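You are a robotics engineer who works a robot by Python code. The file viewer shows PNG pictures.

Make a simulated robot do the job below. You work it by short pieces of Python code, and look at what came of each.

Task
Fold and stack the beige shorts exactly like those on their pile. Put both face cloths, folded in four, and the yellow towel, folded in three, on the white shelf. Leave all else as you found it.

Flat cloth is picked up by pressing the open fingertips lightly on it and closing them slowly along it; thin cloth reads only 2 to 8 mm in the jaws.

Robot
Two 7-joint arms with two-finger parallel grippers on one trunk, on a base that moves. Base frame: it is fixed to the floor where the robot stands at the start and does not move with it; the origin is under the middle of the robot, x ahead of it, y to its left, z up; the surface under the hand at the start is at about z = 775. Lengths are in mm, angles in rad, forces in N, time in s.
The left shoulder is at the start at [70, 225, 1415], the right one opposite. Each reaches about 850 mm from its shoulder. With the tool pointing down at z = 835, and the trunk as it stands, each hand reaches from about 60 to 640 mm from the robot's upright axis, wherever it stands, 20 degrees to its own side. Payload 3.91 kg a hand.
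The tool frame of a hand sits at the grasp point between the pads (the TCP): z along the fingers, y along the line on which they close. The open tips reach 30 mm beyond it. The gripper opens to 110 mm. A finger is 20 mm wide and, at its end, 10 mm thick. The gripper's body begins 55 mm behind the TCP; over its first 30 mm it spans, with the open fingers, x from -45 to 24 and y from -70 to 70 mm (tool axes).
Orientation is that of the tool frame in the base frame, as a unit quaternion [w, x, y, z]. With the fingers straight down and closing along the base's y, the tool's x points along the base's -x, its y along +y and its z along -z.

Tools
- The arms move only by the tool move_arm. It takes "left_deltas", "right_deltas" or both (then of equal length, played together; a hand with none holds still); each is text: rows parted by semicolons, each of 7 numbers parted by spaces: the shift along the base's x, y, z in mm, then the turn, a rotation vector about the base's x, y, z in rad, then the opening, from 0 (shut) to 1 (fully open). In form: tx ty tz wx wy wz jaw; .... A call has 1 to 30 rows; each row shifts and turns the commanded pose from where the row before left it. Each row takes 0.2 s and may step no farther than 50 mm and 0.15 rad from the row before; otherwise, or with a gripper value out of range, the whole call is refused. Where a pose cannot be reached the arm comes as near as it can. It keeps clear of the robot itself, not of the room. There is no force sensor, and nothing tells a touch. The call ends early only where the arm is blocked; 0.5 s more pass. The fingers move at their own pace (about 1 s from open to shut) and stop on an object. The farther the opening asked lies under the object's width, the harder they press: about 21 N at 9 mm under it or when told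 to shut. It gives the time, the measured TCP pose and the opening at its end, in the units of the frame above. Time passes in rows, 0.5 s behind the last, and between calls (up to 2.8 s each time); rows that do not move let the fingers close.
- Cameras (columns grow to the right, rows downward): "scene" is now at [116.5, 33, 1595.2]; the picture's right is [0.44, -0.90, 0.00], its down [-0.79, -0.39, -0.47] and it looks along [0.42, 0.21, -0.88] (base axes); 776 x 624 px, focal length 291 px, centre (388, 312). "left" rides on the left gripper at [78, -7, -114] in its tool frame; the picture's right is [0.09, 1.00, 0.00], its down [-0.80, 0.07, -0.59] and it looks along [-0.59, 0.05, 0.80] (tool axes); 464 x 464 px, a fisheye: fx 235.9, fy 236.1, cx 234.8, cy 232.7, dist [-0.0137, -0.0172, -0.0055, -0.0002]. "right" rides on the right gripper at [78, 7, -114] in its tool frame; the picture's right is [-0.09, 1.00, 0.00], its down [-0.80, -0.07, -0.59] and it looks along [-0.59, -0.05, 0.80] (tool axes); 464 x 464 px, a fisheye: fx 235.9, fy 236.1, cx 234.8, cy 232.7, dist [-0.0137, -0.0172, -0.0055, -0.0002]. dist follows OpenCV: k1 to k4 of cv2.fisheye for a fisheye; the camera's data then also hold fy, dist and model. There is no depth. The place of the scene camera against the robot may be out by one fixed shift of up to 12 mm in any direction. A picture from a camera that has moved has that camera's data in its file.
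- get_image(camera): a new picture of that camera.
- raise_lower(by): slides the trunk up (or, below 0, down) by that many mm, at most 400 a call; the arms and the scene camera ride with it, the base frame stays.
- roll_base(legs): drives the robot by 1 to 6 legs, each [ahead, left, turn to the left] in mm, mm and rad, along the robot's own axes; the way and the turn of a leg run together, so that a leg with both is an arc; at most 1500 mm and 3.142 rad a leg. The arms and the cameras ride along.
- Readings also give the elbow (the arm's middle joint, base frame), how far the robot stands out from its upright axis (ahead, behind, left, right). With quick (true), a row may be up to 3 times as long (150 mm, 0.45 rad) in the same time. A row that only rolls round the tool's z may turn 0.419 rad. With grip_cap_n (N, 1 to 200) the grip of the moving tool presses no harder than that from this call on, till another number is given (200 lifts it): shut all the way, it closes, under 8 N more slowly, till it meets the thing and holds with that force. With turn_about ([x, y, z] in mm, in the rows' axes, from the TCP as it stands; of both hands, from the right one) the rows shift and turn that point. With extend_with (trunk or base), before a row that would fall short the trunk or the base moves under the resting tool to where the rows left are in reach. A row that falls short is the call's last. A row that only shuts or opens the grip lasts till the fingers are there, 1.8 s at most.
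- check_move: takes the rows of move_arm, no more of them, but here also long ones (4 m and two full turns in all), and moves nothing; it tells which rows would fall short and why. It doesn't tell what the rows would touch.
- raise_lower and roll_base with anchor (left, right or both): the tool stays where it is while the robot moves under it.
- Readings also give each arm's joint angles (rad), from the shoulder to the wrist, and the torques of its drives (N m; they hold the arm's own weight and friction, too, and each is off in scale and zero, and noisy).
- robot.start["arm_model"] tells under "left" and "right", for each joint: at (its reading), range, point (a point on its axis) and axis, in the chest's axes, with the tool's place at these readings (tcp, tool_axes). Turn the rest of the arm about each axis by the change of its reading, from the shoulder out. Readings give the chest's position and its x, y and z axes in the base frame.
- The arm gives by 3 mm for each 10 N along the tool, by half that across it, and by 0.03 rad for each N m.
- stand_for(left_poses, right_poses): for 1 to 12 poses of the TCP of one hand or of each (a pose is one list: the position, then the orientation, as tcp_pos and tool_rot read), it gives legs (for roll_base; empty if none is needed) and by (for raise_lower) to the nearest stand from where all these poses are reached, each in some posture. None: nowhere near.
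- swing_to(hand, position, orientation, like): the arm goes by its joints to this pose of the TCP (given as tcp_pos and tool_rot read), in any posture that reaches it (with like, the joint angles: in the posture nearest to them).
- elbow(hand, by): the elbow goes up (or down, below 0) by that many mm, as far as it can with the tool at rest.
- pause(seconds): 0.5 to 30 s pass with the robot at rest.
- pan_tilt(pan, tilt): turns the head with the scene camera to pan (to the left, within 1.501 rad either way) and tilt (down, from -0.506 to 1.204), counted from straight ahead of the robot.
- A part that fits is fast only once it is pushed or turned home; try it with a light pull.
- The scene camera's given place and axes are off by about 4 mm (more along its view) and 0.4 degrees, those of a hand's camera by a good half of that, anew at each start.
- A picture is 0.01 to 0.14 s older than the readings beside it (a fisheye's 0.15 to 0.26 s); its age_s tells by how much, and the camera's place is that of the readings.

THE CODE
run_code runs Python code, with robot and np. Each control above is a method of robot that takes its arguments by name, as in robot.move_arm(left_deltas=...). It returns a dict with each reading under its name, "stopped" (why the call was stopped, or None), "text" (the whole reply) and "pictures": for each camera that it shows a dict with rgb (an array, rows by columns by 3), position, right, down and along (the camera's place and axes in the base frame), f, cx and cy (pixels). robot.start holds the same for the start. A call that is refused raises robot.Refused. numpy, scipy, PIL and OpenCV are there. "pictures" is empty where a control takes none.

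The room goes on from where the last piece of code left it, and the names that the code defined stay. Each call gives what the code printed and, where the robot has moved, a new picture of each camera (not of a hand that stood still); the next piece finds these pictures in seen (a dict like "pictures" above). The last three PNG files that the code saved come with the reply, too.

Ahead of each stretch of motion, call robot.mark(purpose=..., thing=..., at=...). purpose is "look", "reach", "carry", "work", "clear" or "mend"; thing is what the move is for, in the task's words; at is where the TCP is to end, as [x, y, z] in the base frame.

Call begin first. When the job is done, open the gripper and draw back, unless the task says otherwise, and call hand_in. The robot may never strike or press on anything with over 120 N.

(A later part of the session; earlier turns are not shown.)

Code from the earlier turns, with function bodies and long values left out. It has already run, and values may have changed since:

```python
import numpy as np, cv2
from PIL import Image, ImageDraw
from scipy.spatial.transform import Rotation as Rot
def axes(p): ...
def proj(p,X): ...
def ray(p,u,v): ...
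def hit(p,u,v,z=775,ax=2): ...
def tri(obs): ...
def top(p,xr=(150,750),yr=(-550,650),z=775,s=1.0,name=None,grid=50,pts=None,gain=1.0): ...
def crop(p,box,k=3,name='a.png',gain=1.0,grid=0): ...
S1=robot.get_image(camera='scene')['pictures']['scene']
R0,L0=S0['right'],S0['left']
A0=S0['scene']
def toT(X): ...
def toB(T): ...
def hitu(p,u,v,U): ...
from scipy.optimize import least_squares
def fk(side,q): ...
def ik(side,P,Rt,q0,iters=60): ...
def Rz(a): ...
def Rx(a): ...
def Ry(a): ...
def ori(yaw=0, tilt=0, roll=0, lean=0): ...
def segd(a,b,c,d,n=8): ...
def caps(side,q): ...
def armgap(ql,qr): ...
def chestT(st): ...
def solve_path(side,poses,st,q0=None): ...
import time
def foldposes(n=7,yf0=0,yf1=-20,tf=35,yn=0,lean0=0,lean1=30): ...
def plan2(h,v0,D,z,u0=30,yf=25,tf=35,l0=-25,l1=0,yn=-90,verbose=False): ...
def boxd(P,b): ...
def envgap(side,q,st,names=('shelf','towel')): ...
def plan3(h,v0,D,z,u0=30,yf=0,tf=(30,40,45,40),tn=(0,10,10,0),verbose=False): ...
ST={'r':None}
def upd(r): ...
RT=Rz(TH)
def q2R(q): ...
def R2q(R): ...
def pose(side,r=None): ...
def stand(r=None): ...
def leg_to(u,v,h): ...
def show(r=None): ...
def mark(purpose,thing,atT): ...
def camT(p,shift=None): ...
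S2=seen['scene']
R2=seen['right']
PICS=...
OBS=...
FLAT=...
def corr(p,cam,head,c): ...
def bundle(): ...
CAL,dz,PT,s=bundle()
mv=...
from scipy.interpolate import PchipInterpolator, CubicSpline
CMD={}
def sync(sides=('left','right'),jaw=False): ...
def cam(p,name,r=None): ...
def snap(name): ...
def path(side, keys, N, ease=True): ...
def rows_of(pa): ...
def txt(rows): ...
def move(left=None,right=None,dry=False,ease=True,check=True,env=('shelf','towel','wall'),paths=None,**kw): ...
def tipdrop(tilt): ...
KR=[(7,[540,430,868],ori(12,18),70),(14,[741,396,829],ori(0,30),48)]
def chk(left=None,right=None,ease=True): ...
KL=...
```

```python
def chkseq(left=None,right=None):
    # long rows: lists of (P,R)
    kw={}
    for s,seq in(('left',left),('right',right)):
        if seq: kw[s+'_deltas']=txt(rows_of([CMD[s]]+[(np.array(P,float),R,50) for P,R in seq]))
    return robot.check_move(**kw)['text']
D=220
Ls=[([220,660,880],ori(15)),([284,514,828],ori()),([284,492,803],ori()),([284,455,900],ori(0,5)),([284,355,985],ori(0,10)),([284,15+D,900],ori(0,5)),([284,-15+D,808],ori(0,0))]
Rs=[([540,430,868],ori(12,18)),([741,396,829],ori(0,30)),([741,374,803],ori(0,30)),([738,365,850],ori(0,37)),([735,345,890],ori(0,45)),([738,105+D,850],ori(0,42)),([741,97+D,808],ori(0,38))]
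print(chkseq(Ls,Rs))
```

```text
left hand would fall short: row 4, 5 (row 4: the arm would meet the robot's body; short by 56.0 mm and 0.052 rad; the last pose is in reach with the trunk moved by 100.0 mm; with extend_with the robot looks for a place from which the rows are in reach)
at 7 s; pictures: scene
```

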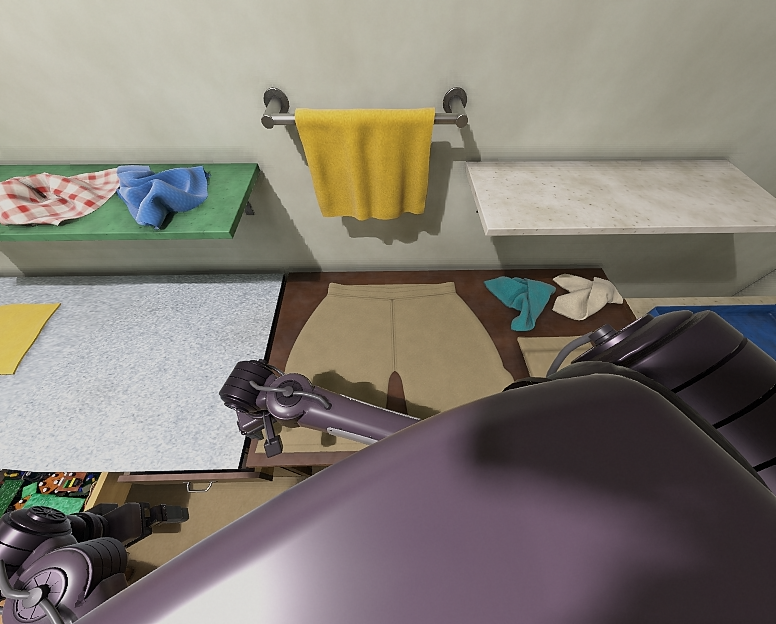

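```python
def seqL(h,t,yw=0,ln=0,du=0,D=220):
    return [([220,660,880],ori(15)),([284,514,828],ori()),([284,492,803],ori()),([284+du/2,470,803+h*.45],ori(yw/3,t/2,0,ln/2)),([284+du,420,803+h*.8],ori(yw*.7,t,0,ln)),([284+du,355,803+h],ori(yw,t,0,ln)),([284+du,70+D,803+h*.8],ori(yw,t,0,ln)),([284+du/2,15+D,803+h*.45],ori(yw,t/2,0,ln)),([284,-15+D,808],ori(yw/2,0,0,ln/2))]
Rs=[([540,430,868],ori(12,18)),([741,396,829],ori(0,30)),([741,374,803],ori(0,30)),([738,365,850],ori(0,37)),([736,355,875],ori(0,42)),([735,345,890],ori(0,45)),([736,115+D,875],ori(0,44)),([738,105+D,850],ori(0,42)),([741,97+D,808],ori(0,38))]
for h,t,yw,ln in [(180,0,0,0),(150,0,0,0),(150,-10,0,0),(150,0,0,-20),(150,0,-20,0),(150,20,0,0),(150,20,-30,0),(120,0,0,0),(150,0,20,0)]:
    print(h,t,yw,ln,chkseq(seqL(h,t,yw,ln),Rs)[:150])
```

```text
180 0 0 0 left hand would fall short: row 4, 5, 6, 7, 8, 9 (row 4: the arm would meet the robot's body; short by 54.0 mm and 0.0 rad; the last pose is in reach 
150 0 0 0 left hand would fall short: row 4, 5, 6, 7, 8 (row 4: the arm would meet the robot's body; short by 41.0 mm and 0.0 rad; the last pose is in reach wit
150 -10 0 0 left hand would fall short: row 4, 5, 6, 7, 8, 9 (row 4: the arm would meet the robot's body; short by 52.0 mm and 0.052 rad; the last pose is in reac
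150 0 0 -20 left hand would fall short: row 4, 5, 6, 7, 8, 9 (row 4: the arm would meet the robot's body; short by 36.0 mm and 0.087 rad; the last pose is in reac
150 0 -20 0 left hand would fall short: row 4, 5, 6, 7, 8, 9 (row 4: the arm would meet the robot's body; short by 40.0 mm and 0.052 rad; the last pose is in reac
150 20 0 0 left hand would fall short: row 6 (row 6: the arm would meet the robot's body; short by 42.0 mm and 0.0 rad; the last pose is in reach with the trunk 
150 20 -30 0 left hand would fall short: row 6 (row 6: the arm would meet the robot's body; short by 48.0 mm and 0.087 rad; the last pose is in reach with the trun
120 0 0 0 left hand would fall short: row 4, 5, 6, 7 (row 4: the arm would meet the robot's body; short by 28.0 mm and 0.0 rad; the last pose is in reach with t
150 0 20 0 left hand would fall short: row 4, 5, 6 (row 4: the arm would meet the robot's body; short by 41.0 mm and 0.07 rad; the last pose is in reach with the
at 7 s; pictures: scene
```

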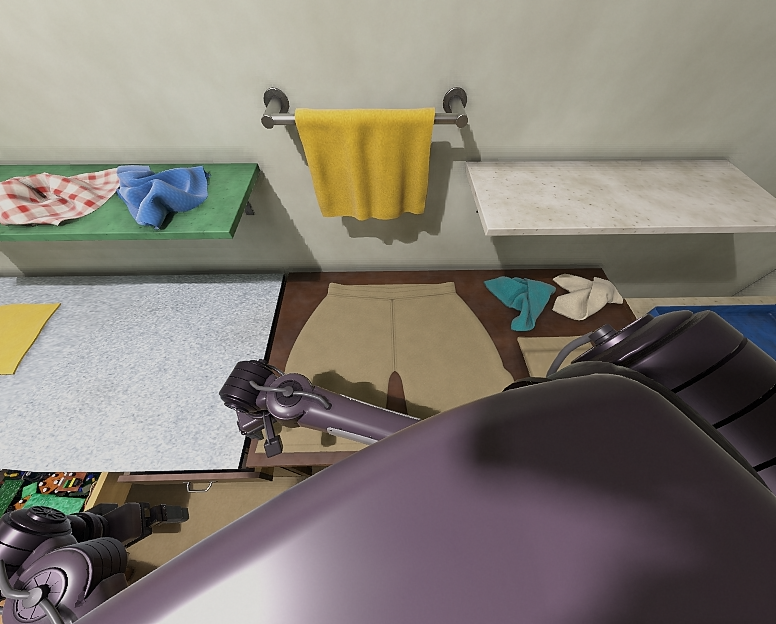

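```python
mark('reach','beige shorts',CMD['left'][0])
r=upd(robot.elbow(hand='left',by=70)); show(); print(r['left_joint angles']); sync()
for h,t,yw,ln in [(180,0,0,0),(180,10,0,0),(180,20,0,0),(150,10,0,0),(150,20,0,0)]:
    s_=seqL(h,t,yw,ln); s_[0]=([200,600,875],ori(15))
    print(h,t,yw,ln,chkseq(s_,Rs)[:200])
```

```text
t 8.5 stopped None stand [  40.2  239.1   29.2 1309.9]
  left [131.2 670.5 881.1] z [0.0, 0.0, -1.0] y [-0.49, 0.87, 0.0] w 109.9 elbow [-136.  482. 1038.] tq [2.8, 3.39, 1.94, 7.23, -0.03, -0.1, 0.02]
  right [328.7 473.2 848.2] z [-0.0, -0.0, -1.0] y [-0.48, 0.88, -0.0] w 109.9 elbow [ 224.9  126.5 1015. ] tq [6.01, -6.23, 0.92, 10.67, 0.05, -0.19, 0.06]
[-0.431, 0.25, 0.026, 2.133, 1.105, -1.836, -1.009]
180 0 0 0 left hand would fall short: row 1, 2, 4, 5, 6, 7, 8, 9 (row 1: the arm would meet the robot's body; short by 28.0 mm and 0.07 rad; the last pose is in reach with the trunk moved by 100.0 mm; with exte
180 10 0 0 left hand would fall short: row 1, 2, 4, 5, 6, 7, 8, 9 (row 1: the arm would meet the robot's body; short by 28.0 mm and 0.07 rad; the last pose is in reach with the trunk moved by 100.0 mm; with exte
180 20 0 0 left hand would fall short: row 1, 2, 5, 6 (row 1: the arm would meet the robot's body; short by 28.0 mm and 0.07 rad; the last pose is in reach with the trunk moved by 100.0 mm; with extend_with the 
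150 10 0 0 left hand would fall short: row 1, 2, 4, 5, 6, 7, 8, 9 (row 1: the arm would meet the robot's body; short by 28.0 mm and 0.07 rad; the last pose is in reach with the trunk moved by 100.0 mm; with exte
150 20 0 0 left hand would fall short: row 1, 2, 6 (row 1: the arm would meet the robot's body; short by 28.0 mm and 0.07 rad; the last pose is in reach with the trunk moved by 100.0 mm; with extend_with the rob
at 8 s; pictures: scene
```

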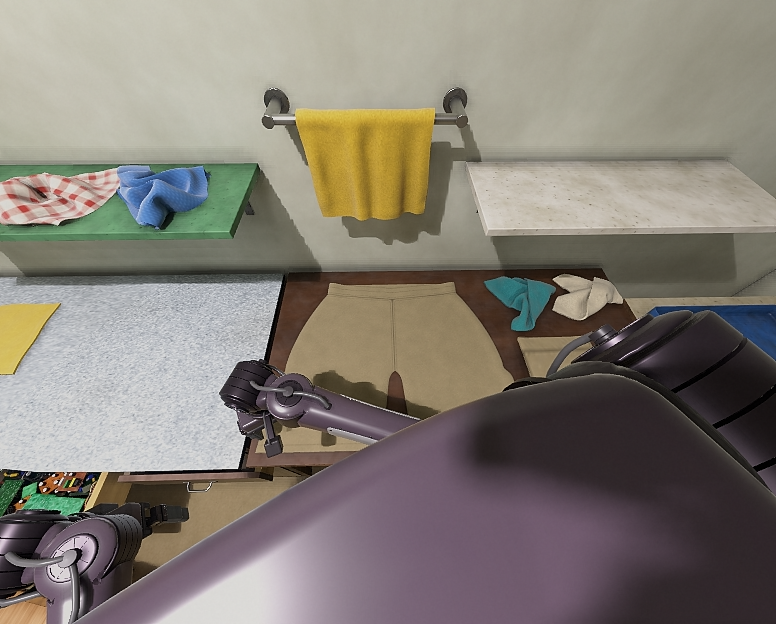

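```python
def seqL2(h,t0,t,yw=0,D=220):
    return [([200,600,875],ori(15,t0*.7)),([284,514,828],ori(0,t0)),([284,492,803],ori(0,t0)),([284,470,803+h*.45],ori(yw/3,(t+t0)/2)),([284,420,803+h*.8],ori(yw*.7,t)),([284,355,803+h],ori(yw,t)),([284,70+D,803+h*.8],ori(yw,t)),([284,15+D,803+h*.45],ori(yw,(t+t0)/2)),([284,-15+D,808],ori(yw/2,t0))]
for h,t0,t in [(180,15,30),(180,20,35),(180,20,42),(160,20,35),(160,15,30)]:
    s_=seqL2(h,t0,t)
    print(h,t0,t,chkseq(s_,Rs)[:160])
    Q=solve_path('left',s_,stand(),ST['r']['left_joint angles']); print('   ',[np.round(q[4:],2).tolist() for q,e in Q])
```

```text
180 15 30 left hand would fall short: row 5, 7, 8, 9 (row 5: the arm would meet the robot's body; short by 23.0 mm and 0.035 rad; the last pose is in reach with the trunk
    [[0.83, -1.52, -1.01], [0.47, -1.3, -0.8], [0.28, -1.23, -0.51], [0.28, -1.27, -0.34], [0.61, -1.3, -0.0], [0.48, -1.55, 0.63], [0.22, -1.56, 1.04], [0.14, -1.53, 1.02], [0.1, -1.42, 0.94]]
180 20 35 left hand would fall short: row 1, 2, 3, 4, 5, 6, 7, 8, 9 (row 1: the arm would meet the robot's body; short by 4.0 mm and 0.017 rad; the last pose is in reach 
    [[0.81, -1.43, -1.16], [0.22, -1.2, -0.7], [0.03, -1.13, -0.28], [-0.03, -1.15, 0.01], [0.58, -1.17, 0.08], [0.72, -1.49, 0.7], [0.37, -1.53, 1.15], [0.26, -1.49, 1.1], [0.21, -1.37, 0.98]]
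180 20 42 left hand would fall short: row 1, 2, 3, 4, 5, 6, 7, 8, 9 (row 1: the arm would meet the robot's body; short by 4.0 mm and 0.017 rad; the last pose is in reach 
    [[0.81, -1.43, -1.16], [0.22, -1.2, -0.7], [0.03, -1.13, -0.28], [-0.04, -1.05, 0.08], [0.61, -0.95, -0.04], [1.21, -0.85, -0.81], [1.14, -0.69, -0.7], [1.2, -0.77, -0.67], [1.12, -0.98, -0.38]]
160 20 35 left hand would fall short: row 1, 2, 3, 4, 5, 6, 7, 8, 9 (row 1: the arm would meet the robot's body; short by 4.0 mm and 0.017 rad; the last pose is in reach 
    [[0.81, -1.43, -1.16], [0.22, -1.2, -0.7], [0.03, -1.13, -0.28], [-0.04, -1.12, 0.03], [0.53, -1.11, 0.07], [1.26, -1.46, 0.34], [0.64, -1.5, 0.99], [0.44, -1.47, 0.96], [0.34, -1.36, 0.85]]
160 15 30 left hand would fall short: row 5, 7, 8, 9 (row 5: the arm would meet the robot's body; short by 5.0 mm and 0.0 rad; the last pose is in reach with the trunk mo
    [[0.83, -1.52, -1.01], [0.47, -1.3, -0.8], [0.28, -1.23, -0.51], [0.23, -1.25, -0.31], [0.59, -1.24, -0.05], [0.63, -1.5, 0.55], [0.37, -1.53, 0.97], [0.26, -1.51, 0.94], [0.19, -1.41, 0.86]]
at 8 s; pictures: scene
```

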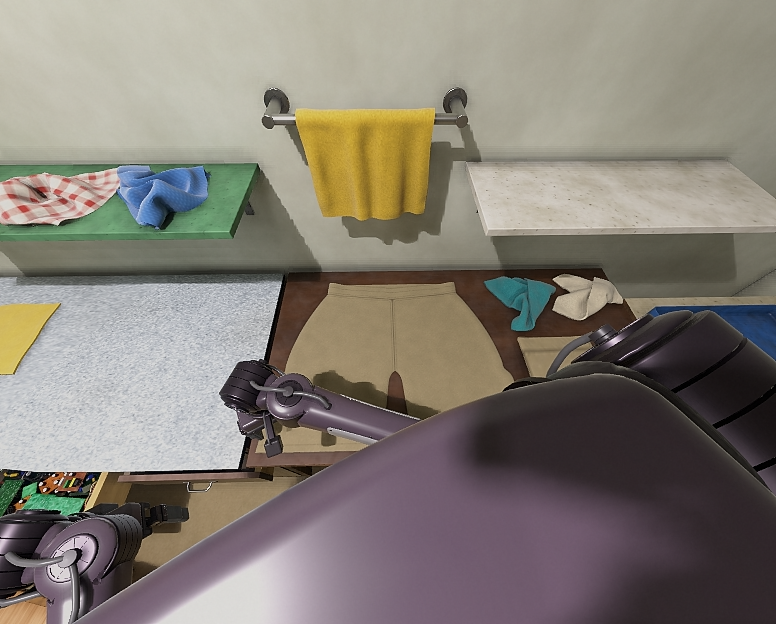

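```python
import re
def brief(t):
    if t.startswith('every'): return 'ok'
    m=re.findall(r"(left|right) hand would fall short: row ([\d, ]+) \(row \d+: ([^;]*); short by ([\d.]+) mm and ([\d.]+)",t)
    return ' / '.join('%s[%s] %s %s,%s'%(a[0],b.replace(' ',''),c.replace('the arm would meet ','')[:22],d,e) for a,b,c,d,e in m) or t[:100]
Rs3=[([540,430,868],ori(12,18)),([741,396,829],ori(0,30)),([741,374,803],ori(0,30)),([735,345,890],ori(0,45))]
for tg in ([284,440,900],[284,355,950],[284,355,985],[284,290,950]):
    print(tg)
    for nm,Rr_ in [('t0',ori(0,0)),('t10',ori(0,10)),('t20',ori(0,20)),('t30',ori(0,30)),('t45',ori(0,45)),('l-20',ori(0,0,0,-20)),('l-35',ori(0,0,0,-35)),('l+20',ori(0,0,0,20)),('t20l-25',ori(0,20,0,-25)),('y40',ori(40,0)),('y-60',ori(-60,0)),('y90',ori(90,0))]:
        print('   ',nm,brief(chkseq([([230,630,875],ori(15,8)),([284,514,828],ori(0,10)),([284,492,803],ori(0,10)),(tg,Rr_)],Rs3)))
```

```text
[284, 440, 900]
    t0 l[4] the robot's body 50.0,0.07
    t10 ok
    t20 ok
    t30 ok
    t45 ok
    l-20 l[4] the robot's body 29.0,0.105
    l-35 l[4] the robot's body 15.0,0.087
    l+20 l[4] the robot's body 47.0,0.157
    t20l-25 l[4] the robot's body 79.0,0.332
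    y40 ok
    y-60 ok
    y90 ok
[284, 355, 950]
    t0 l[4] the robot's body 108.0,0.087
    t10 l[4] the robot's body 58.0,0.0
    t20 l[4] the robot's body 23.0,0.017
    t30 l[4] the robot's body 15.0,0.017
    t45 l[4] the robot's body 30.0,0.087
    l-20 l[4] the robot's body 106.0,0.209
    l-35 l[4] the robot's body 84.0,0.279
    l+20 l[4] the robot's body 109.0,0.209
    t20l-25 l[4] the robot's body 43.0,0.105
    y40 ok
    y-60 ok
    y90 ok
[284, 355, 985]
    t0 l[4] the robot's body 137.0,0.105
    t10 l[4] the robot's body 101.0,0.0
    t20 l[4] the robot's body 57.0,0.035
    t30 l[4] the robot's body 77.0,0.122
    t45 l[4] the robot's body 68.0,0.175
    l-20 l[4] the robot's body 137.0,0.227
    l-35 l[4] the robot's body 120.0,0.349
    l+20 l[4] the robot's body 143.0,0.244
    t20l-25 l[4] the robot's body 65.0,0.122
    y40 l[4] joint 6 at its end (1  30.0,0.087
    y-60 l[4] the robot's body 90.0,0.419
    y90 l[4] joint 6 at its end (1  31.0,0.209
[284, 290, 950]
    t0 l[4] the robot's body 134.0,0.087
    t10 l[4] the robot's body 33.0,0.0
    t20 l[4] the robot's body 34.0,0.017
    t30 l[4] the robot's body 27.0,0.035
    t45 l[4] the robot's body 36.0,0.087
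    l-20 l[4] the robot's body 137.0,0.209
    l-35 l[4] the robot's body 111.0,0.297
    l+20 l[4] joint 6 at its end (1  58.0,0.087
    t20l-25 l[4] the robot's body 61.0,0.105
    y40 ok
    y-60 l[4] the robot's body 104.0,0.454
    y90 ok
at 8 s; pictures: scene
```

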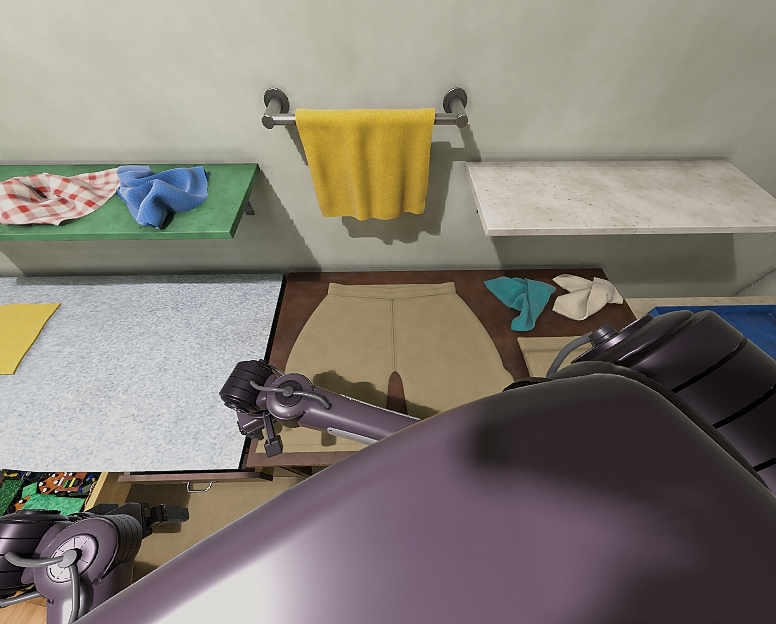

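```python
pre=[([230,610,875],ori(38,8)),([296,523,828],ori(45,10)),([314,505,803],ori(45,10))]
for tg in ([314,355,985],[314,355,1005]):
    print(tg)
    for yw in (20,35,50):
        print('  yaw',yw,[ (t,ln,brief(chkseq(pre+[(tg,Rx(np.radians(ln))@ori(yw,t))],Rs3))[5:].replace("the robot's ",'')) for t in (10,25) for ln in (0,-20,-35)])
```

```text
[314, 355, 985]
  yaw 20 [(10, 0, '] body 58.0,0.105'), (10, -20, ',4] body 58.0,0.105'), (10, -35, ',4] body 58.0,0.105'), (25, 0, ',4] body 58.0,0.105'), (25, -20, ',4] body 58.0,0.105'), (25, -35, ',4] body 58.0,0.105')]
  yaw 35 [(10, 0, '] body 58.0,0.105'), (10, -20, '] body 58.0,0.105'), (10, -35, ',4] body 58.0,0.105'), (25, 0, ',4] body 58.0,0.105'), (25, -20, ',4] body 58.0,0.105'), (25, -35, ',4] body 58.0,0.105')]
  yaw 50 [(10, 0, ',4] body 58.0,0.105'), (10, -20, '] body 58.0,0.105'), (10, -35, '] body 58.0,0.105'), (25, 0, ',4] body 58.0,0.105'), (25, -20, '] body 58.0,0.105'), (25, -35, '] body 58.0,0.105')]
[314, 355, 1005]
  yaw 20 [(10, 0, ',4] body 58.0,0.105'), (10, -20, ',4] body 58.0,0.105'), (10, -35, ',4] body 58.0,0.105'), (25, 0, ',4] body 58.0,0.105'), (25, -20, ',4] body 58.0,0.105'), (25, -35, ',4] body 58.0,0.105')]
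  yaw 35 [(10, 0, ',4] body 58.0,0.105'), (10, -20, '] body 58.0,0.105'), (10, -35, ',4] body 58.0,0.105'), (25, 0, '] body 58.0,0.105'), (25, -20, ',4] body 58.0,0.105'), (25, -35, ',4] body 58.0,0.105')]
  yaw 50 [(10, 0, ',4] body 58.0,0.105'), (10, -20, '] body 58.0,0.105'), (10, -35, ',4] body 58.0,0.105'), (25, 0, ',4] body 58.0,0.105'), (25, -20, '] body 58.0,0.105'), (25, -35, '] body 58.0,0.105')]
at 8 s; pictures: scene
```

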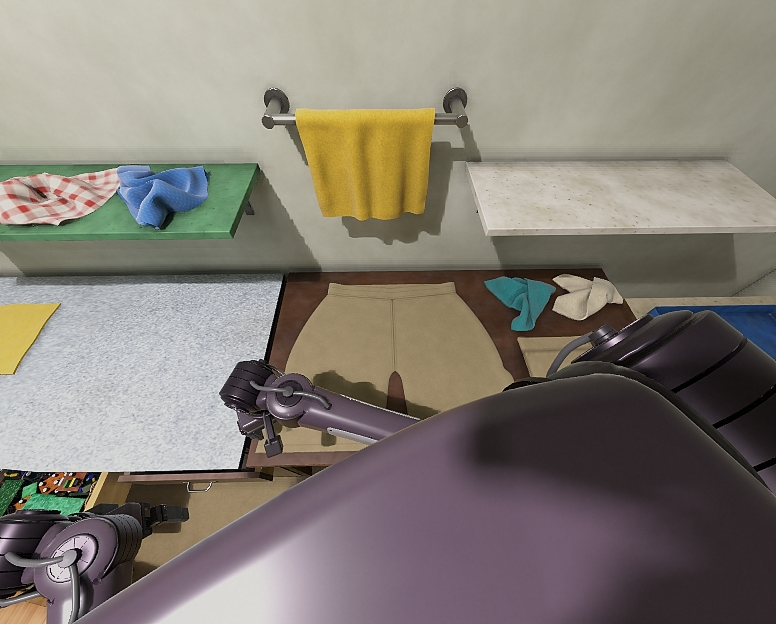

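```python
t=time.time()
for mid,yw,tl in [([230,630,860],29,12),([230,630,850],20,10),([230,630,850],29,18),([240,620,845],25,12),([230,630,875],15,8)]:
    for t1 in (10,20):
        pre=[(mid,ori(yw,tl)),([296,523,828],ori(45,t1)),([314,505,803],ori(45,t1))]
        print(mid,yw,tl,t1,brief(chkseq(pre,Rs3[:3])))
print(time.time()-t)
```

```text
[230, 630, 860] 29 12 10 ok
[230, 630, 860] 29 12 20 ok
[230, 630, 850] 20 10 10 ok
[230, 630, 850] 20 10 20 ok
[230, 630, 850] 29 18 10 l[1,2] the robot's body 36.0,0.105
[230, 630, 850] 29 18 20 l[1,2,3] the robot's body 36.0,0.105
[240, 620, 845] 25 12 10 ok
[240, 620, 845] 25 12 20 ok
[230, 630, 875] 15 8 10 ok
[230, 630, 875] 15 8 20 ok
3.950632333755493
at 8 s; pictures: scene
```

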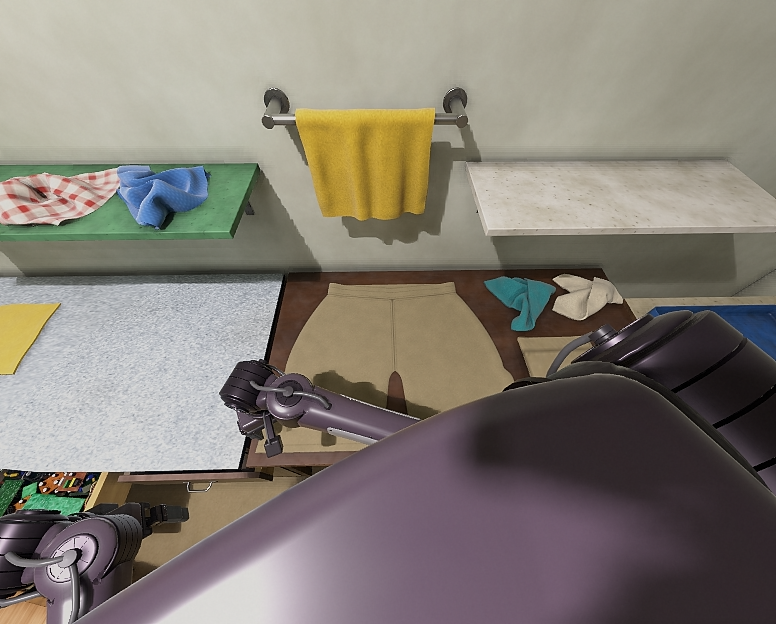

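```python
pre=[([230,630,860],ori(29,10)),([296,523,828],ori(45,10)),([314,505,803],ori(45,10))]
for tg in ([314,355,985],[314,355,1005]):
    print(tg)
    for yw in (20,35,50):
        print('  yaw',yw,[ (t,ln,brief(chkseq(pre+[(tg,Rx(np.radians(ln))@ori(yw,t))],Rs3)).replace("the robot's ",'')) for t in (10,25) for ln in (0,-20,-35)])
```

```text
[314, 355, 985]
  yaw 20 [(10, 0, 'ok'), (10, -20, 'l[4] body 71.0,0.157'), (10, -35, 'l[4] body 106.0,0.332'), (25, 0, 'l[4] body 21.0,0.052'), (25, -20, 'l[4] body 47.0,0.105'), (25, -35, 'l[4] body 47.0,0.14')]
  yaw 35 [(10, 0, 'ok'), (10, -20, 'ok'), (10, -35, 'l[4] body 94.0,0.244'), (25, 0, 'ok'), (25, -20, 'ok'), (25, -35, 'l[4] body 34.0,0.07')]
  yaw 50 [(10, 0, 'l[4] joint 6 at its end (1  18.0,0.0'), (10, -20, 'ok'), (10, -35, 'ok'), (25, 0, 'l[4] joint 6 at its end (1  10.0,0.017'), (25, -20, 'ok'), (25, -35, 'ok')]
[314, 355, 1005]
  yaw 20 [(10, 0, 'l[4] joint 6 at its end (1  10.0,0.017'), (10, -20, 'l[4] body 81.0,0.175'), (10, -35, 'l[4] body 124.0,0.367'), (25, 0, 'ok'), (25, -20, 'l[4] body 49.0,0.105'), (25, -35, 'l[4] body 62.0,0.157')]
  yaw 35 [(10, 0, 'l[4] joint 6 at its end (1  26.0,0.017'), (10, -20, 'ok'), (10, -35, 'l[4] body 114.0,0.279'), (25, 0, 'ok'), (25, -20, 'ok'), (25, -35, 'l[4] body 34.0,0.07')]
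  yaw 50 [(10, 0, 'l[4] joint 6 at its end (1  39.0,0.017'), (10, -20, 'ok'), (10, -35, 'l[4] body 8.0,0.017'), (25, 0, 'l[4] joint 6 at its end (1  29.0,0.035'), (25, -20, 'ok'), (25, -35, 'ok')]
at 8 s; pictures: scene
```

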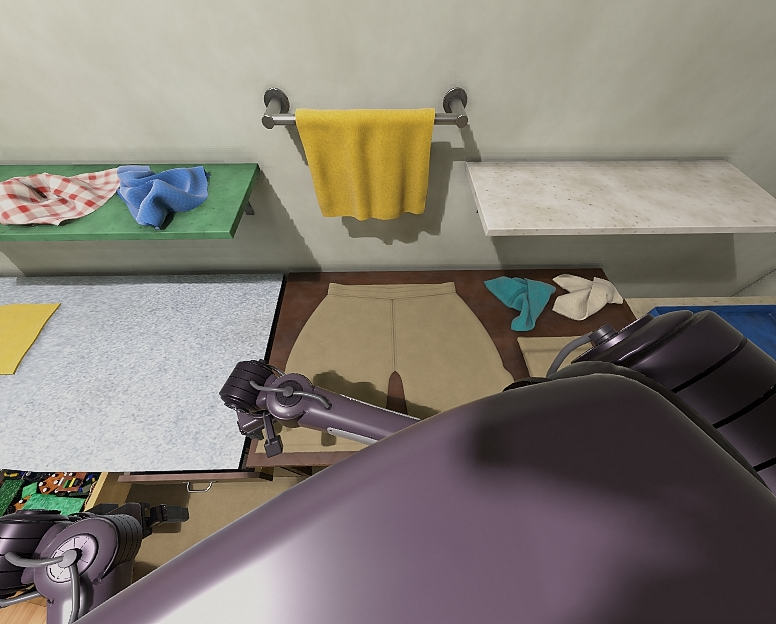

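```python
ap=Rx(np.radians(-10))@ori(35,20)
RsF=Rs3[:3]+[([735,345,890],ori(0,45)),([736,112+D,865],ori(0,44)),([741,100+D,808],ori(0,38))]
for ym,ye,te in [(10,-20,10),(10,-45,10),(15,-30,0),(20,0,10),(0,-30,15)]:
    print(ym,ye,te,brief(chkseq(pre+[([314,350,1005],ap),([314,10+D,910],ori(ym,12)),([314,-35+D,808],ori(ye,te))],RsF)))
KL=[(7,[225,625,858],ori(31,9),80),(14,[295,522,830],ori(45,10),50)]
KR=[(7,[540,430,868],ori(12,18),70),(14,[741,396,829],ori(0,30),48)]
print(chk(KL,KR))
```

```text
10 -20 10 l[5] the robot's body 105.0,0.314
10 -45 10 l[5] the robot's body 105.0,0.314
15 -30 0 l[5,6] the robot's body 105.0,0.262
20 0 10 l[5] the robot's body 105.0,0.209
0 -30 15 l[5] the robot's body 99.0,0.419
every row is in reach
at 8 s; pictures: scene
```

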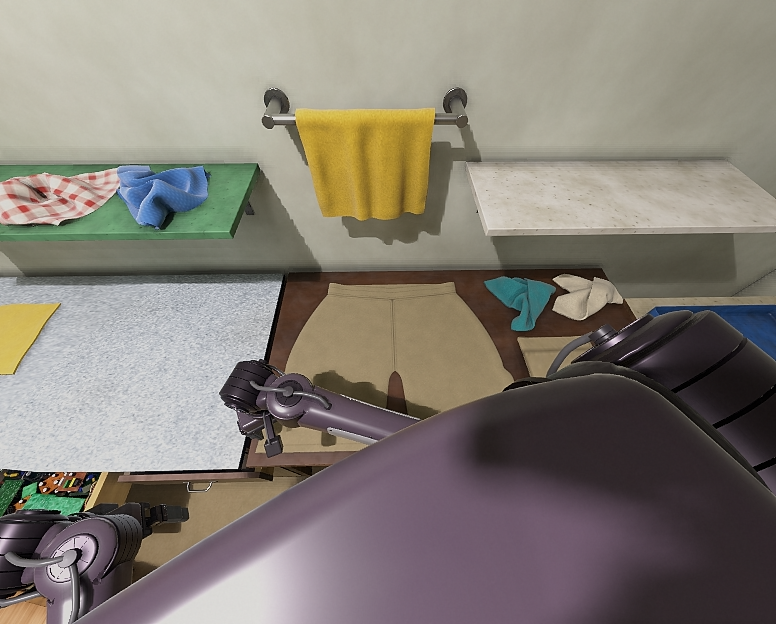

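```python
def RsF_(D): return Rs3[:3]+[([735,230+D/2,875],ori(0,45)),([736,100+D,850],ori(0,44)),([741,100+D,808],ori(0,38))]
for D in (220,270):
  for ap_nm,ap in [('a',Rx(np.radians(-10))@ori(35,20)),('b',ori(35,20)),('c',ori(28,15))]:
    for zm,ym,tm,ye,te in [(910,30,10,-20,10),(880,20,5,-30,10),(910,40,0,10,0)]:
        print(D,ap_nm,zm,ym,tm,ye,te,brief(chkseq(pre+[([314,235+D/2,995],ap),([314,10+D,zm],ori(ym,tm)),([314,-35+D,808],ori(ye,te))],RsF_(D))))
```

```text
220 a 910 30 10 -20 10 l[5] the robot's body 103.0,0.14
220 a 880 20 5 -30 10 ok
220 a 910 40 0 10 0 l[6] the robot's body 52.0,0.262
220 b 910 30 10 -20 10 l[5] the robot's body 113.0,0.14
220 b 880 20 5 -30 10 ok
220 b 910 40 0 10 0 l[6] the robot's body 56.0,0.262
220 c 910 30 10 -20 10 l[5] the robot's body 92.0,0.07
220 c 880 20 5 -30 10 ok
220 c 910 40 0 10 0 l[6] the robot's body 55.0,0.262
270 a 910 30 10 -20 10 ok
270 a 880 20 5 -30 10 ok
270 a 910 40 0 10 0 ok
270 b 910 30 10 -20 10 ok
270 b 880 20 5 -30 10 ok
270 b 910 40 0 10 0 ok
270 c 910 30 10 -20 10 ok
270 c 880 20 5 -30 10 ok
270 c 910 40 0 10 0 ok
at 8 s; pictures: scene
```

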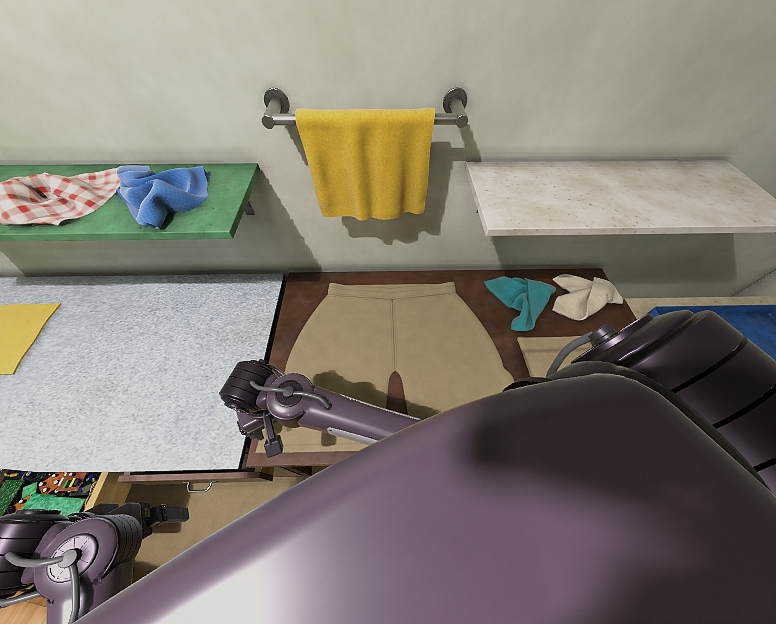

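```python
mark('reach','beige shorts',[295,522,830])
r=move(KL,KR); print(r['left_joint angles'],r['right_joint angles'])
```

```text
left at [293.8 520.1 831. ] err [-1.2 -1.9  1. ] rot err 0.004 w 50.0 elbow [ -50.8  497.8 1014. ] tq [5.15, -2.01, 0.94, 7.46, -0.11, 0.18, -0.04]
  right at [740.9 394.5 830.3] err [-0.1 -1.5  1.3] rot err 0.005 w 47.9 elbow [ 387.5  153.  1081. ] tq [15.15, -0.38, 3.7, 9.65, 0.63, 0.41, 0.08]
[-0.122, 0.202, -0.717, 1.864, 1.237, -1.489, -0.223] [0.648, 0.086, -0.49, 0.805, 0.115, -1.026, 0.817]
at 12 s; pictures: scene, right, left
```

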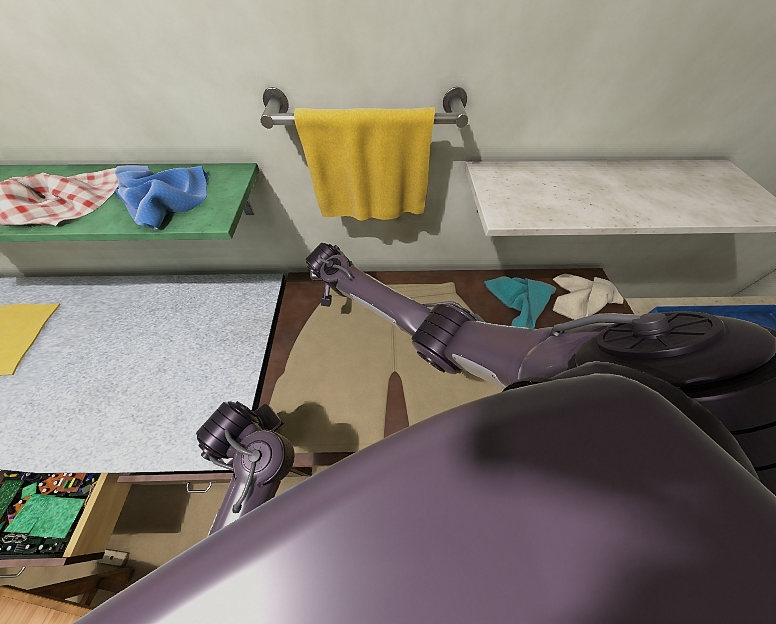

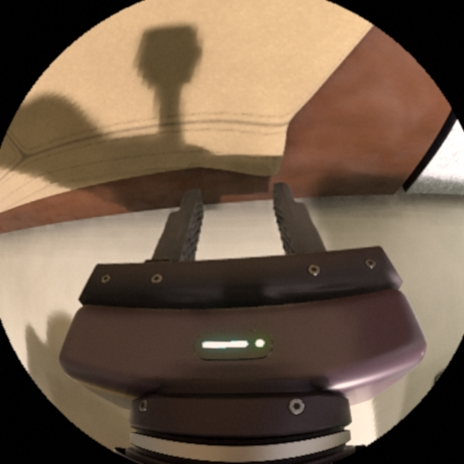

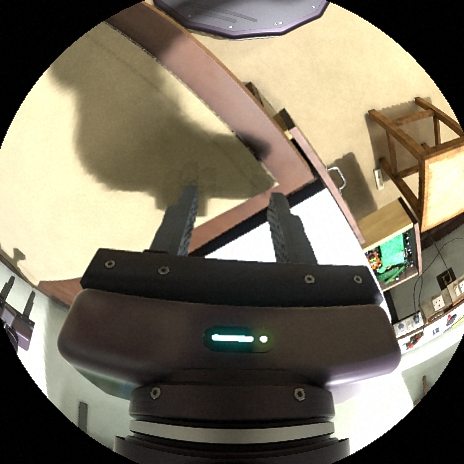

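```python
def pads(side,P=None,R=None,w=None):
    if P is None: P,R=pose(side); w=ST['r'][side+'_width']
    out=[]
    for sg in(1,-1):
        for yy in (w/2,w/2+10):
            for xx in(-10,10): out.append(P+R@np.array([xx,sg*yy,30.]))
    return np.array(out)
cl=cam(seen['left'],'left'); cr=cam(seen['right'],'right')
top(cl,xr=(230,370),yr=(450,600),z=776,s=6,name='a.png',grid=10,pts=pads('left'))
top(cr,xr=(680,800),yr=(330,470),z=776,s=6,name='b.png',grid=10,pts=pads('right'))
I=crop(cr,(150,130,330,280),5,None); d=ImageDraw.Draw(I)
for u,v in proj(cr,pads('right')): x,y=(u-150+.5)*5,(v-130+.5)*5; d.ellipse([x-3,y-3,x+3,y+3],outline='red')
I2=crop(cl,(150,130,330,280),5,None); d=ImageDraw.Draw(I2)
for u,v in proj(cl,pads('left')): x,y=(u-150+.5)*5,(v-130+.5)*5; d.ellipse([x-3,y-3,x+3,y+3],outline='red')
def hcat(Is,name):
    W=sum(i.width for i in Is);H=max(i.height for i in Is);o=Image.new('RGB',(W,H));x=0
    for i in Is: o.paste(i,(x,0)); x+=i.width
    o.save(name)
hcat([I,I2],'c.png')
```

```text
at 12 s; pictures: a.png, b.png, c.png
```

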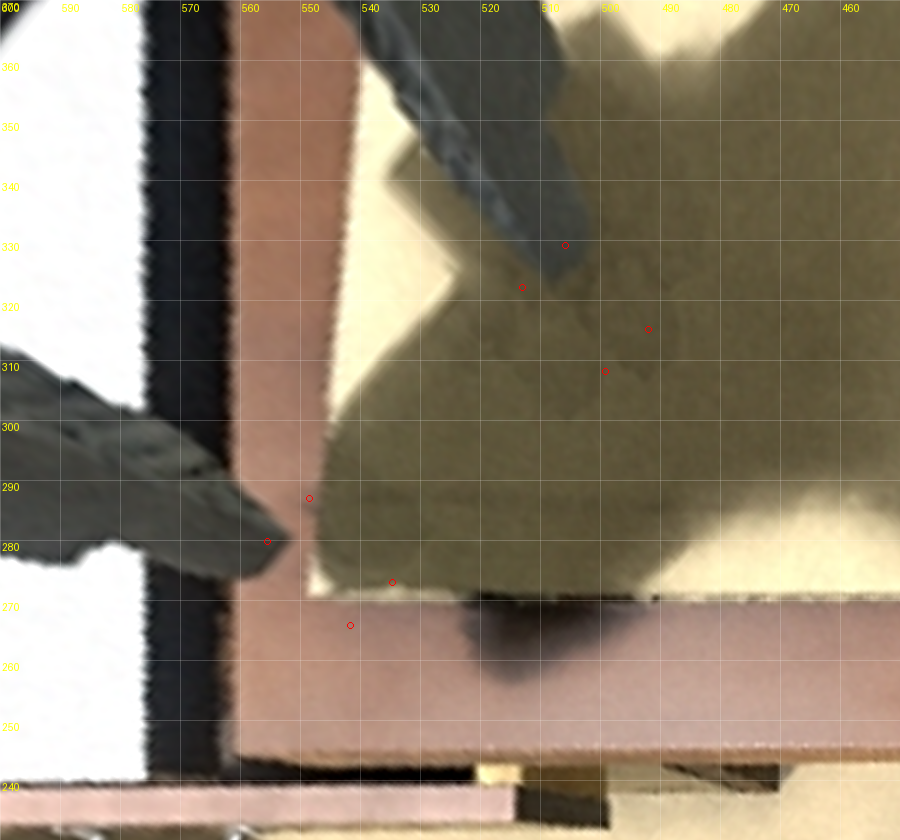

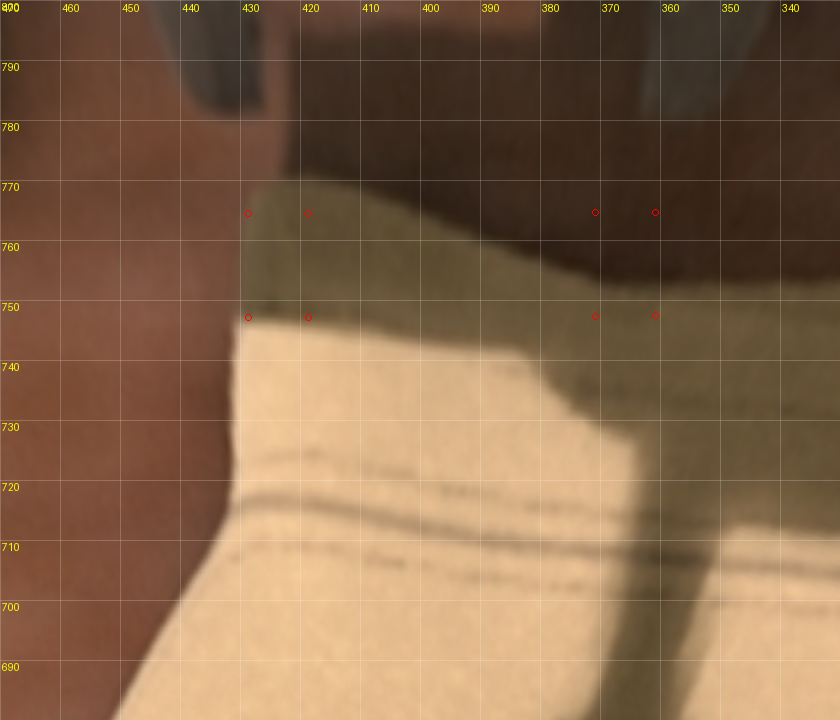

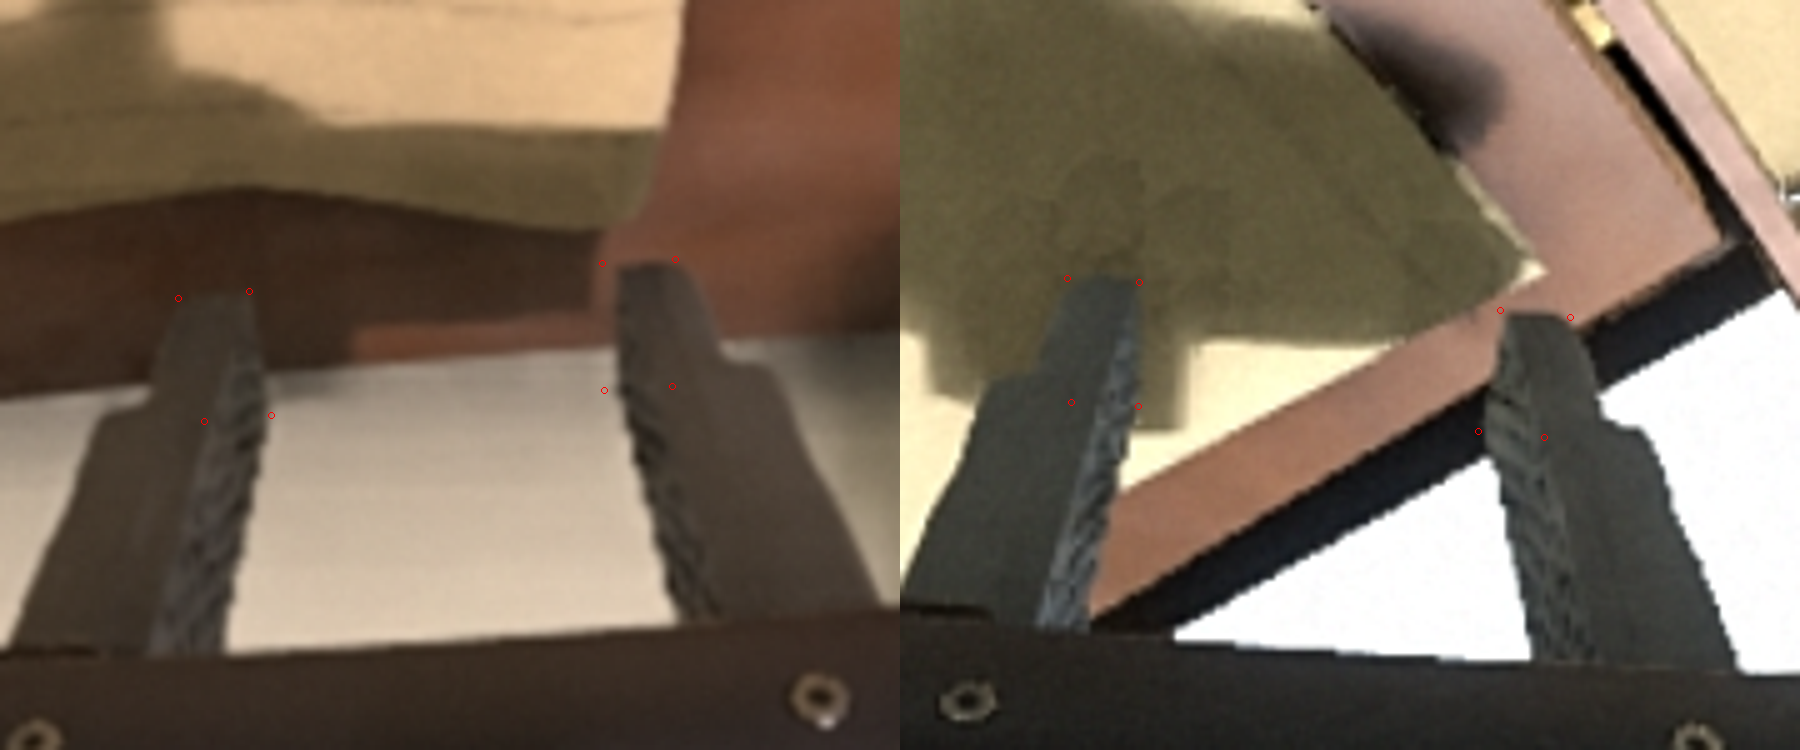

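```python
mark('reach','beige shorts',[297.5,519,804])
r=move([(5,[297.5,519,804],None,None)],[(5,[733,395.5,803.5],None,None)]); show()
```

```text
left at [296.3 516.8 808.6] err [-1.2 -2.2  4.6] rot err 0.004 w 50.0 elbow [ -51.5  452.4 1013. ] tq [2.04, -1.77, -0.75, 3.84, 0.08, -0.37, -0.05]
  right at [733.7 393.8 808.4] err [ 0.7 -1.7  4.9] rot err 0.006 w 47.9 elbow [ 384.3  158.6 1081. ] tq [11.93, -1.22, 2.43, 6.5, 0.19, -0.24, 0.14]
t 13.7 stopped None stand [  40.9  236.6   29.2 1310. ]
  left [296.3 516.8 808.6] z [0.13, 0.12, -0.98] y [-0.7, 0.71, -0.0] w 50.0 elbow [ -51.5  452.4 1013. ] tq [2.04, -1.77, -0.75, 3.84, 0.08, -0.37, -0.05]
  right [733.7 393.8 808.4] z [0.5, 0.0, -0.86] y [-0.0, 1.0, 0.0] w 47.9 elbow [ 384.3  158.6 1081. ] tq [11.93, -1.22, 2.43, 6.5, 0.19, -0.24, 0.14]
at 14 s; pictures: scene, right, left
```

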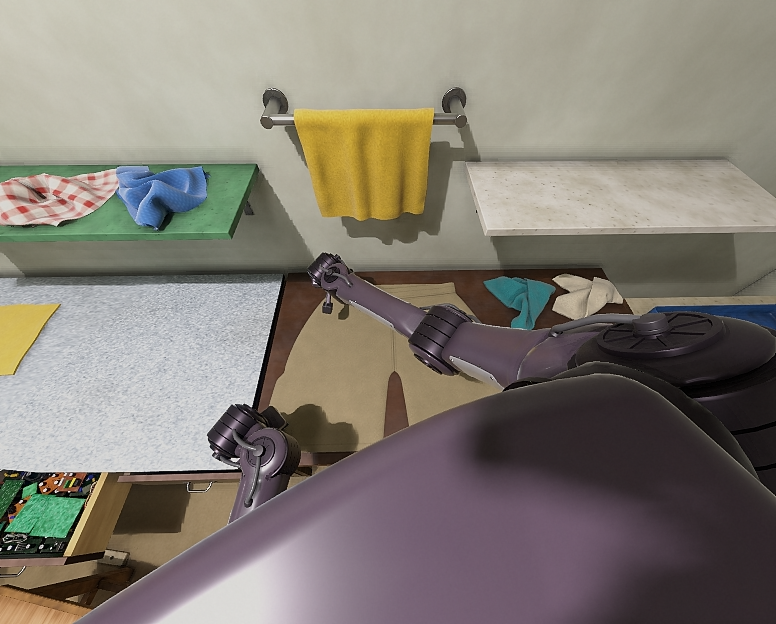

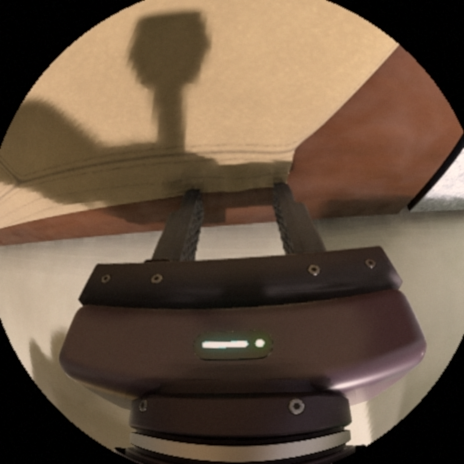

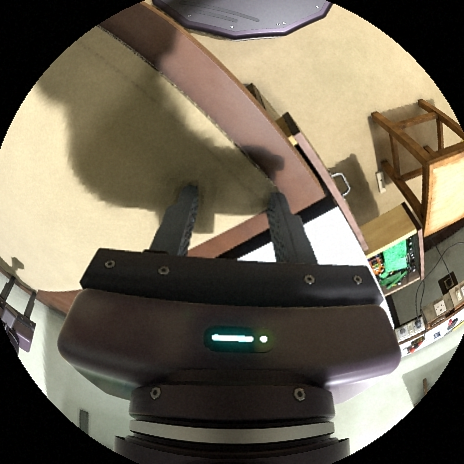

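```python
def pinch_paths(spec,n=9,tail=2):
    # spec: side -> (shift vector, dz); closes from the present opening
    out={}
    for s,(sh,dz) in spec.items():
        P,R,w=CMD[s]; pa=[]
        for i in range(n+tail+1):
            f=min(i/n,1); g=np.clip((i-1)/n,0,1)
            pa.append((P+np.array(sh,float)*g+np.array([0,0,dz*min(i/2,1)]),R,w*(1-f)))
        out[s]=pa
    return out
mark('work','beige shorts',[313,503,805])
yl=CMD['left'][1][:,1]; yr=CMD['right'][1][:,1]
r=move(paths=pinch_paths({'left':(-22*yl,1.0),'right':(-21*yr,1.0)}))
def hz(name='c.png',k=4,box=(130,90,350,280),g=1.3):
    hcat([crop(robot.get_image(camera=s)['pictures'][s],box,k,None,gain=g) for s in('left','right')],name)
hz()
```

```text
left at [312.7 501.4 808.7] err [-0.4 -2.   3.7] rot err 0.005 w 3.8 elbow [ -35.6  457.1 1010. ] tq [3.49, -3.27, -0.8, 5.26, -0.2, -0.22, 0.03]
  right at [732.5 374.7 808.6] err [-0.5  0.2  4.1] rot err 0.012 w 7.7 elbow [ 378.3  138.2 1070. ] tq [11.61, 0.81, 3.77, 7.35, 0.4, -0.24, 0.05]
at 16 s; pictures: scene, right, left, c.png
```

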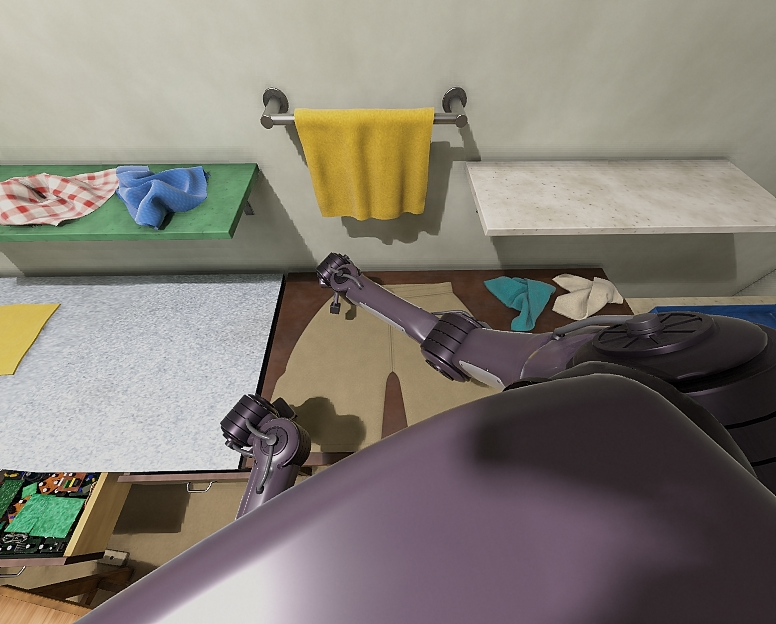

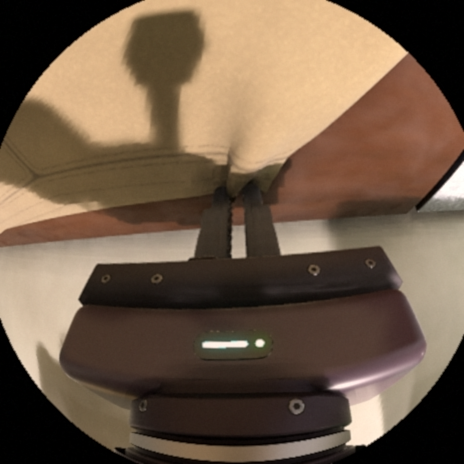

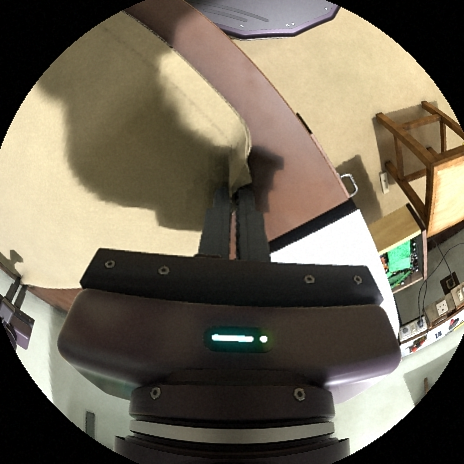

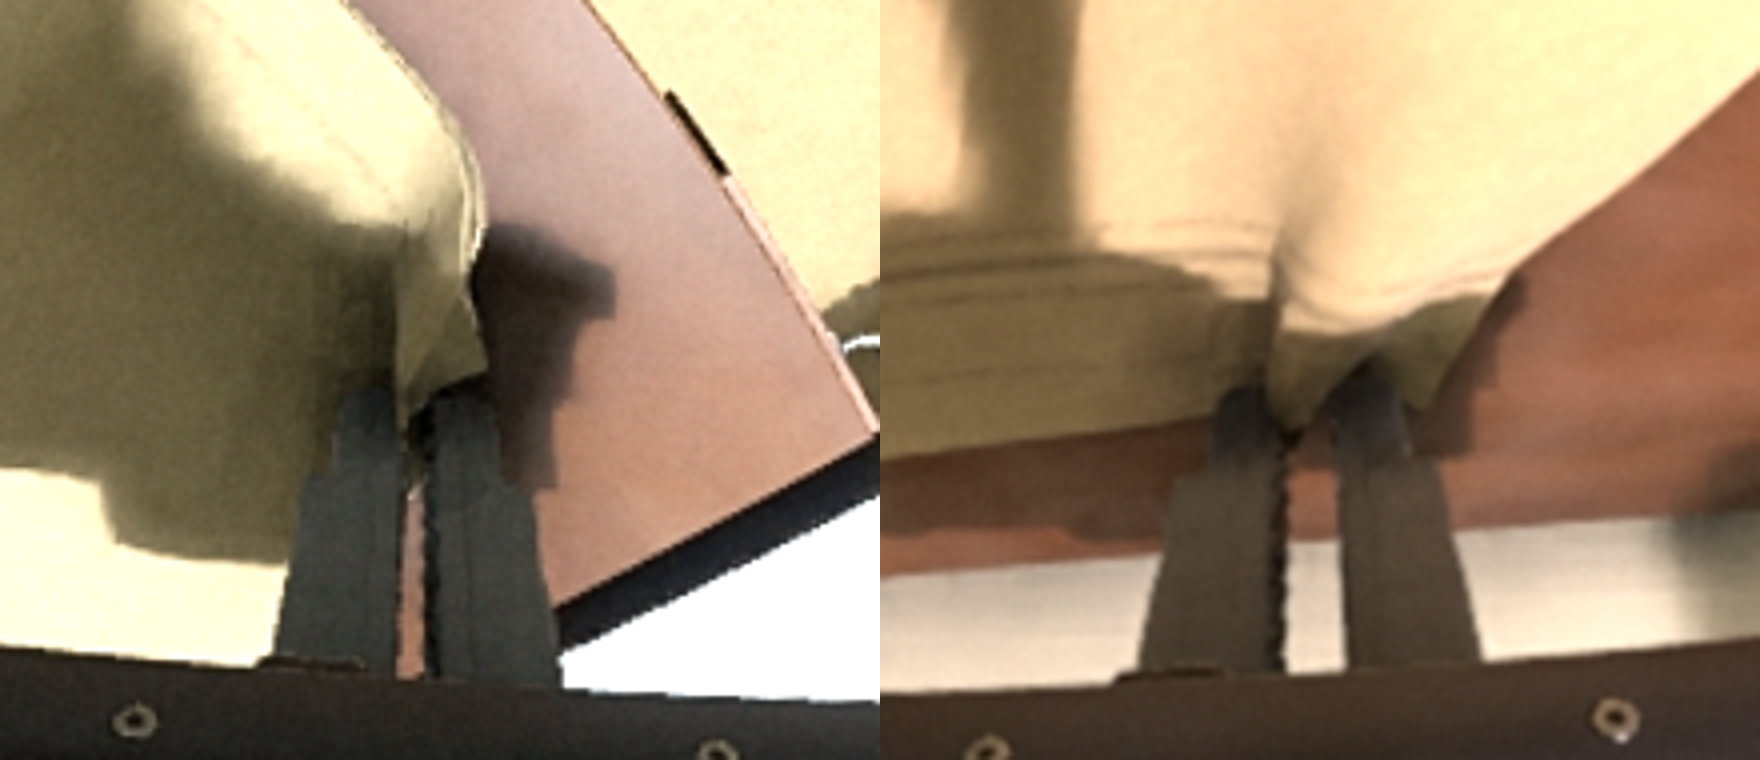

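```python
ap=Rx(np.radians(-8))@ori(35,20)
KL=[(4,[313,490,850],ori(44,11),0),(9,[314,430,945],Rx(np.radians(-4))@ori(40,16),0),(15,[314,352,1000],ap,0)]
KR=[(4,[733,371,823],ori(0,32),0),(15,[733,350,868],ori(0,42),0)]
mark('work','beige shorts',[314,352,1000])
r=move(KL,KR); hz()
```

```text
left at [ 314.4  349.3 1001.2] err [ 0.4 -2.7  1.2] rot err 0.005 w 3.8 elbow [ 100.3  610.9 1070. ] tq [7.33, -2.82, 4.17, 6.44, 0.12, 0.13, -0.09]
  right at [732.6 348.5 869.2] err [-0.4 -1.5  1.2] rot err 0.008 w 4.2 elbow [ 371.3   77.6 1057. ] tq [13.6, 1.03, 6.4, 9.37, 0.84, 0.96, 0.09]
at 20 s; pictures: scene, right, left, c.png
```

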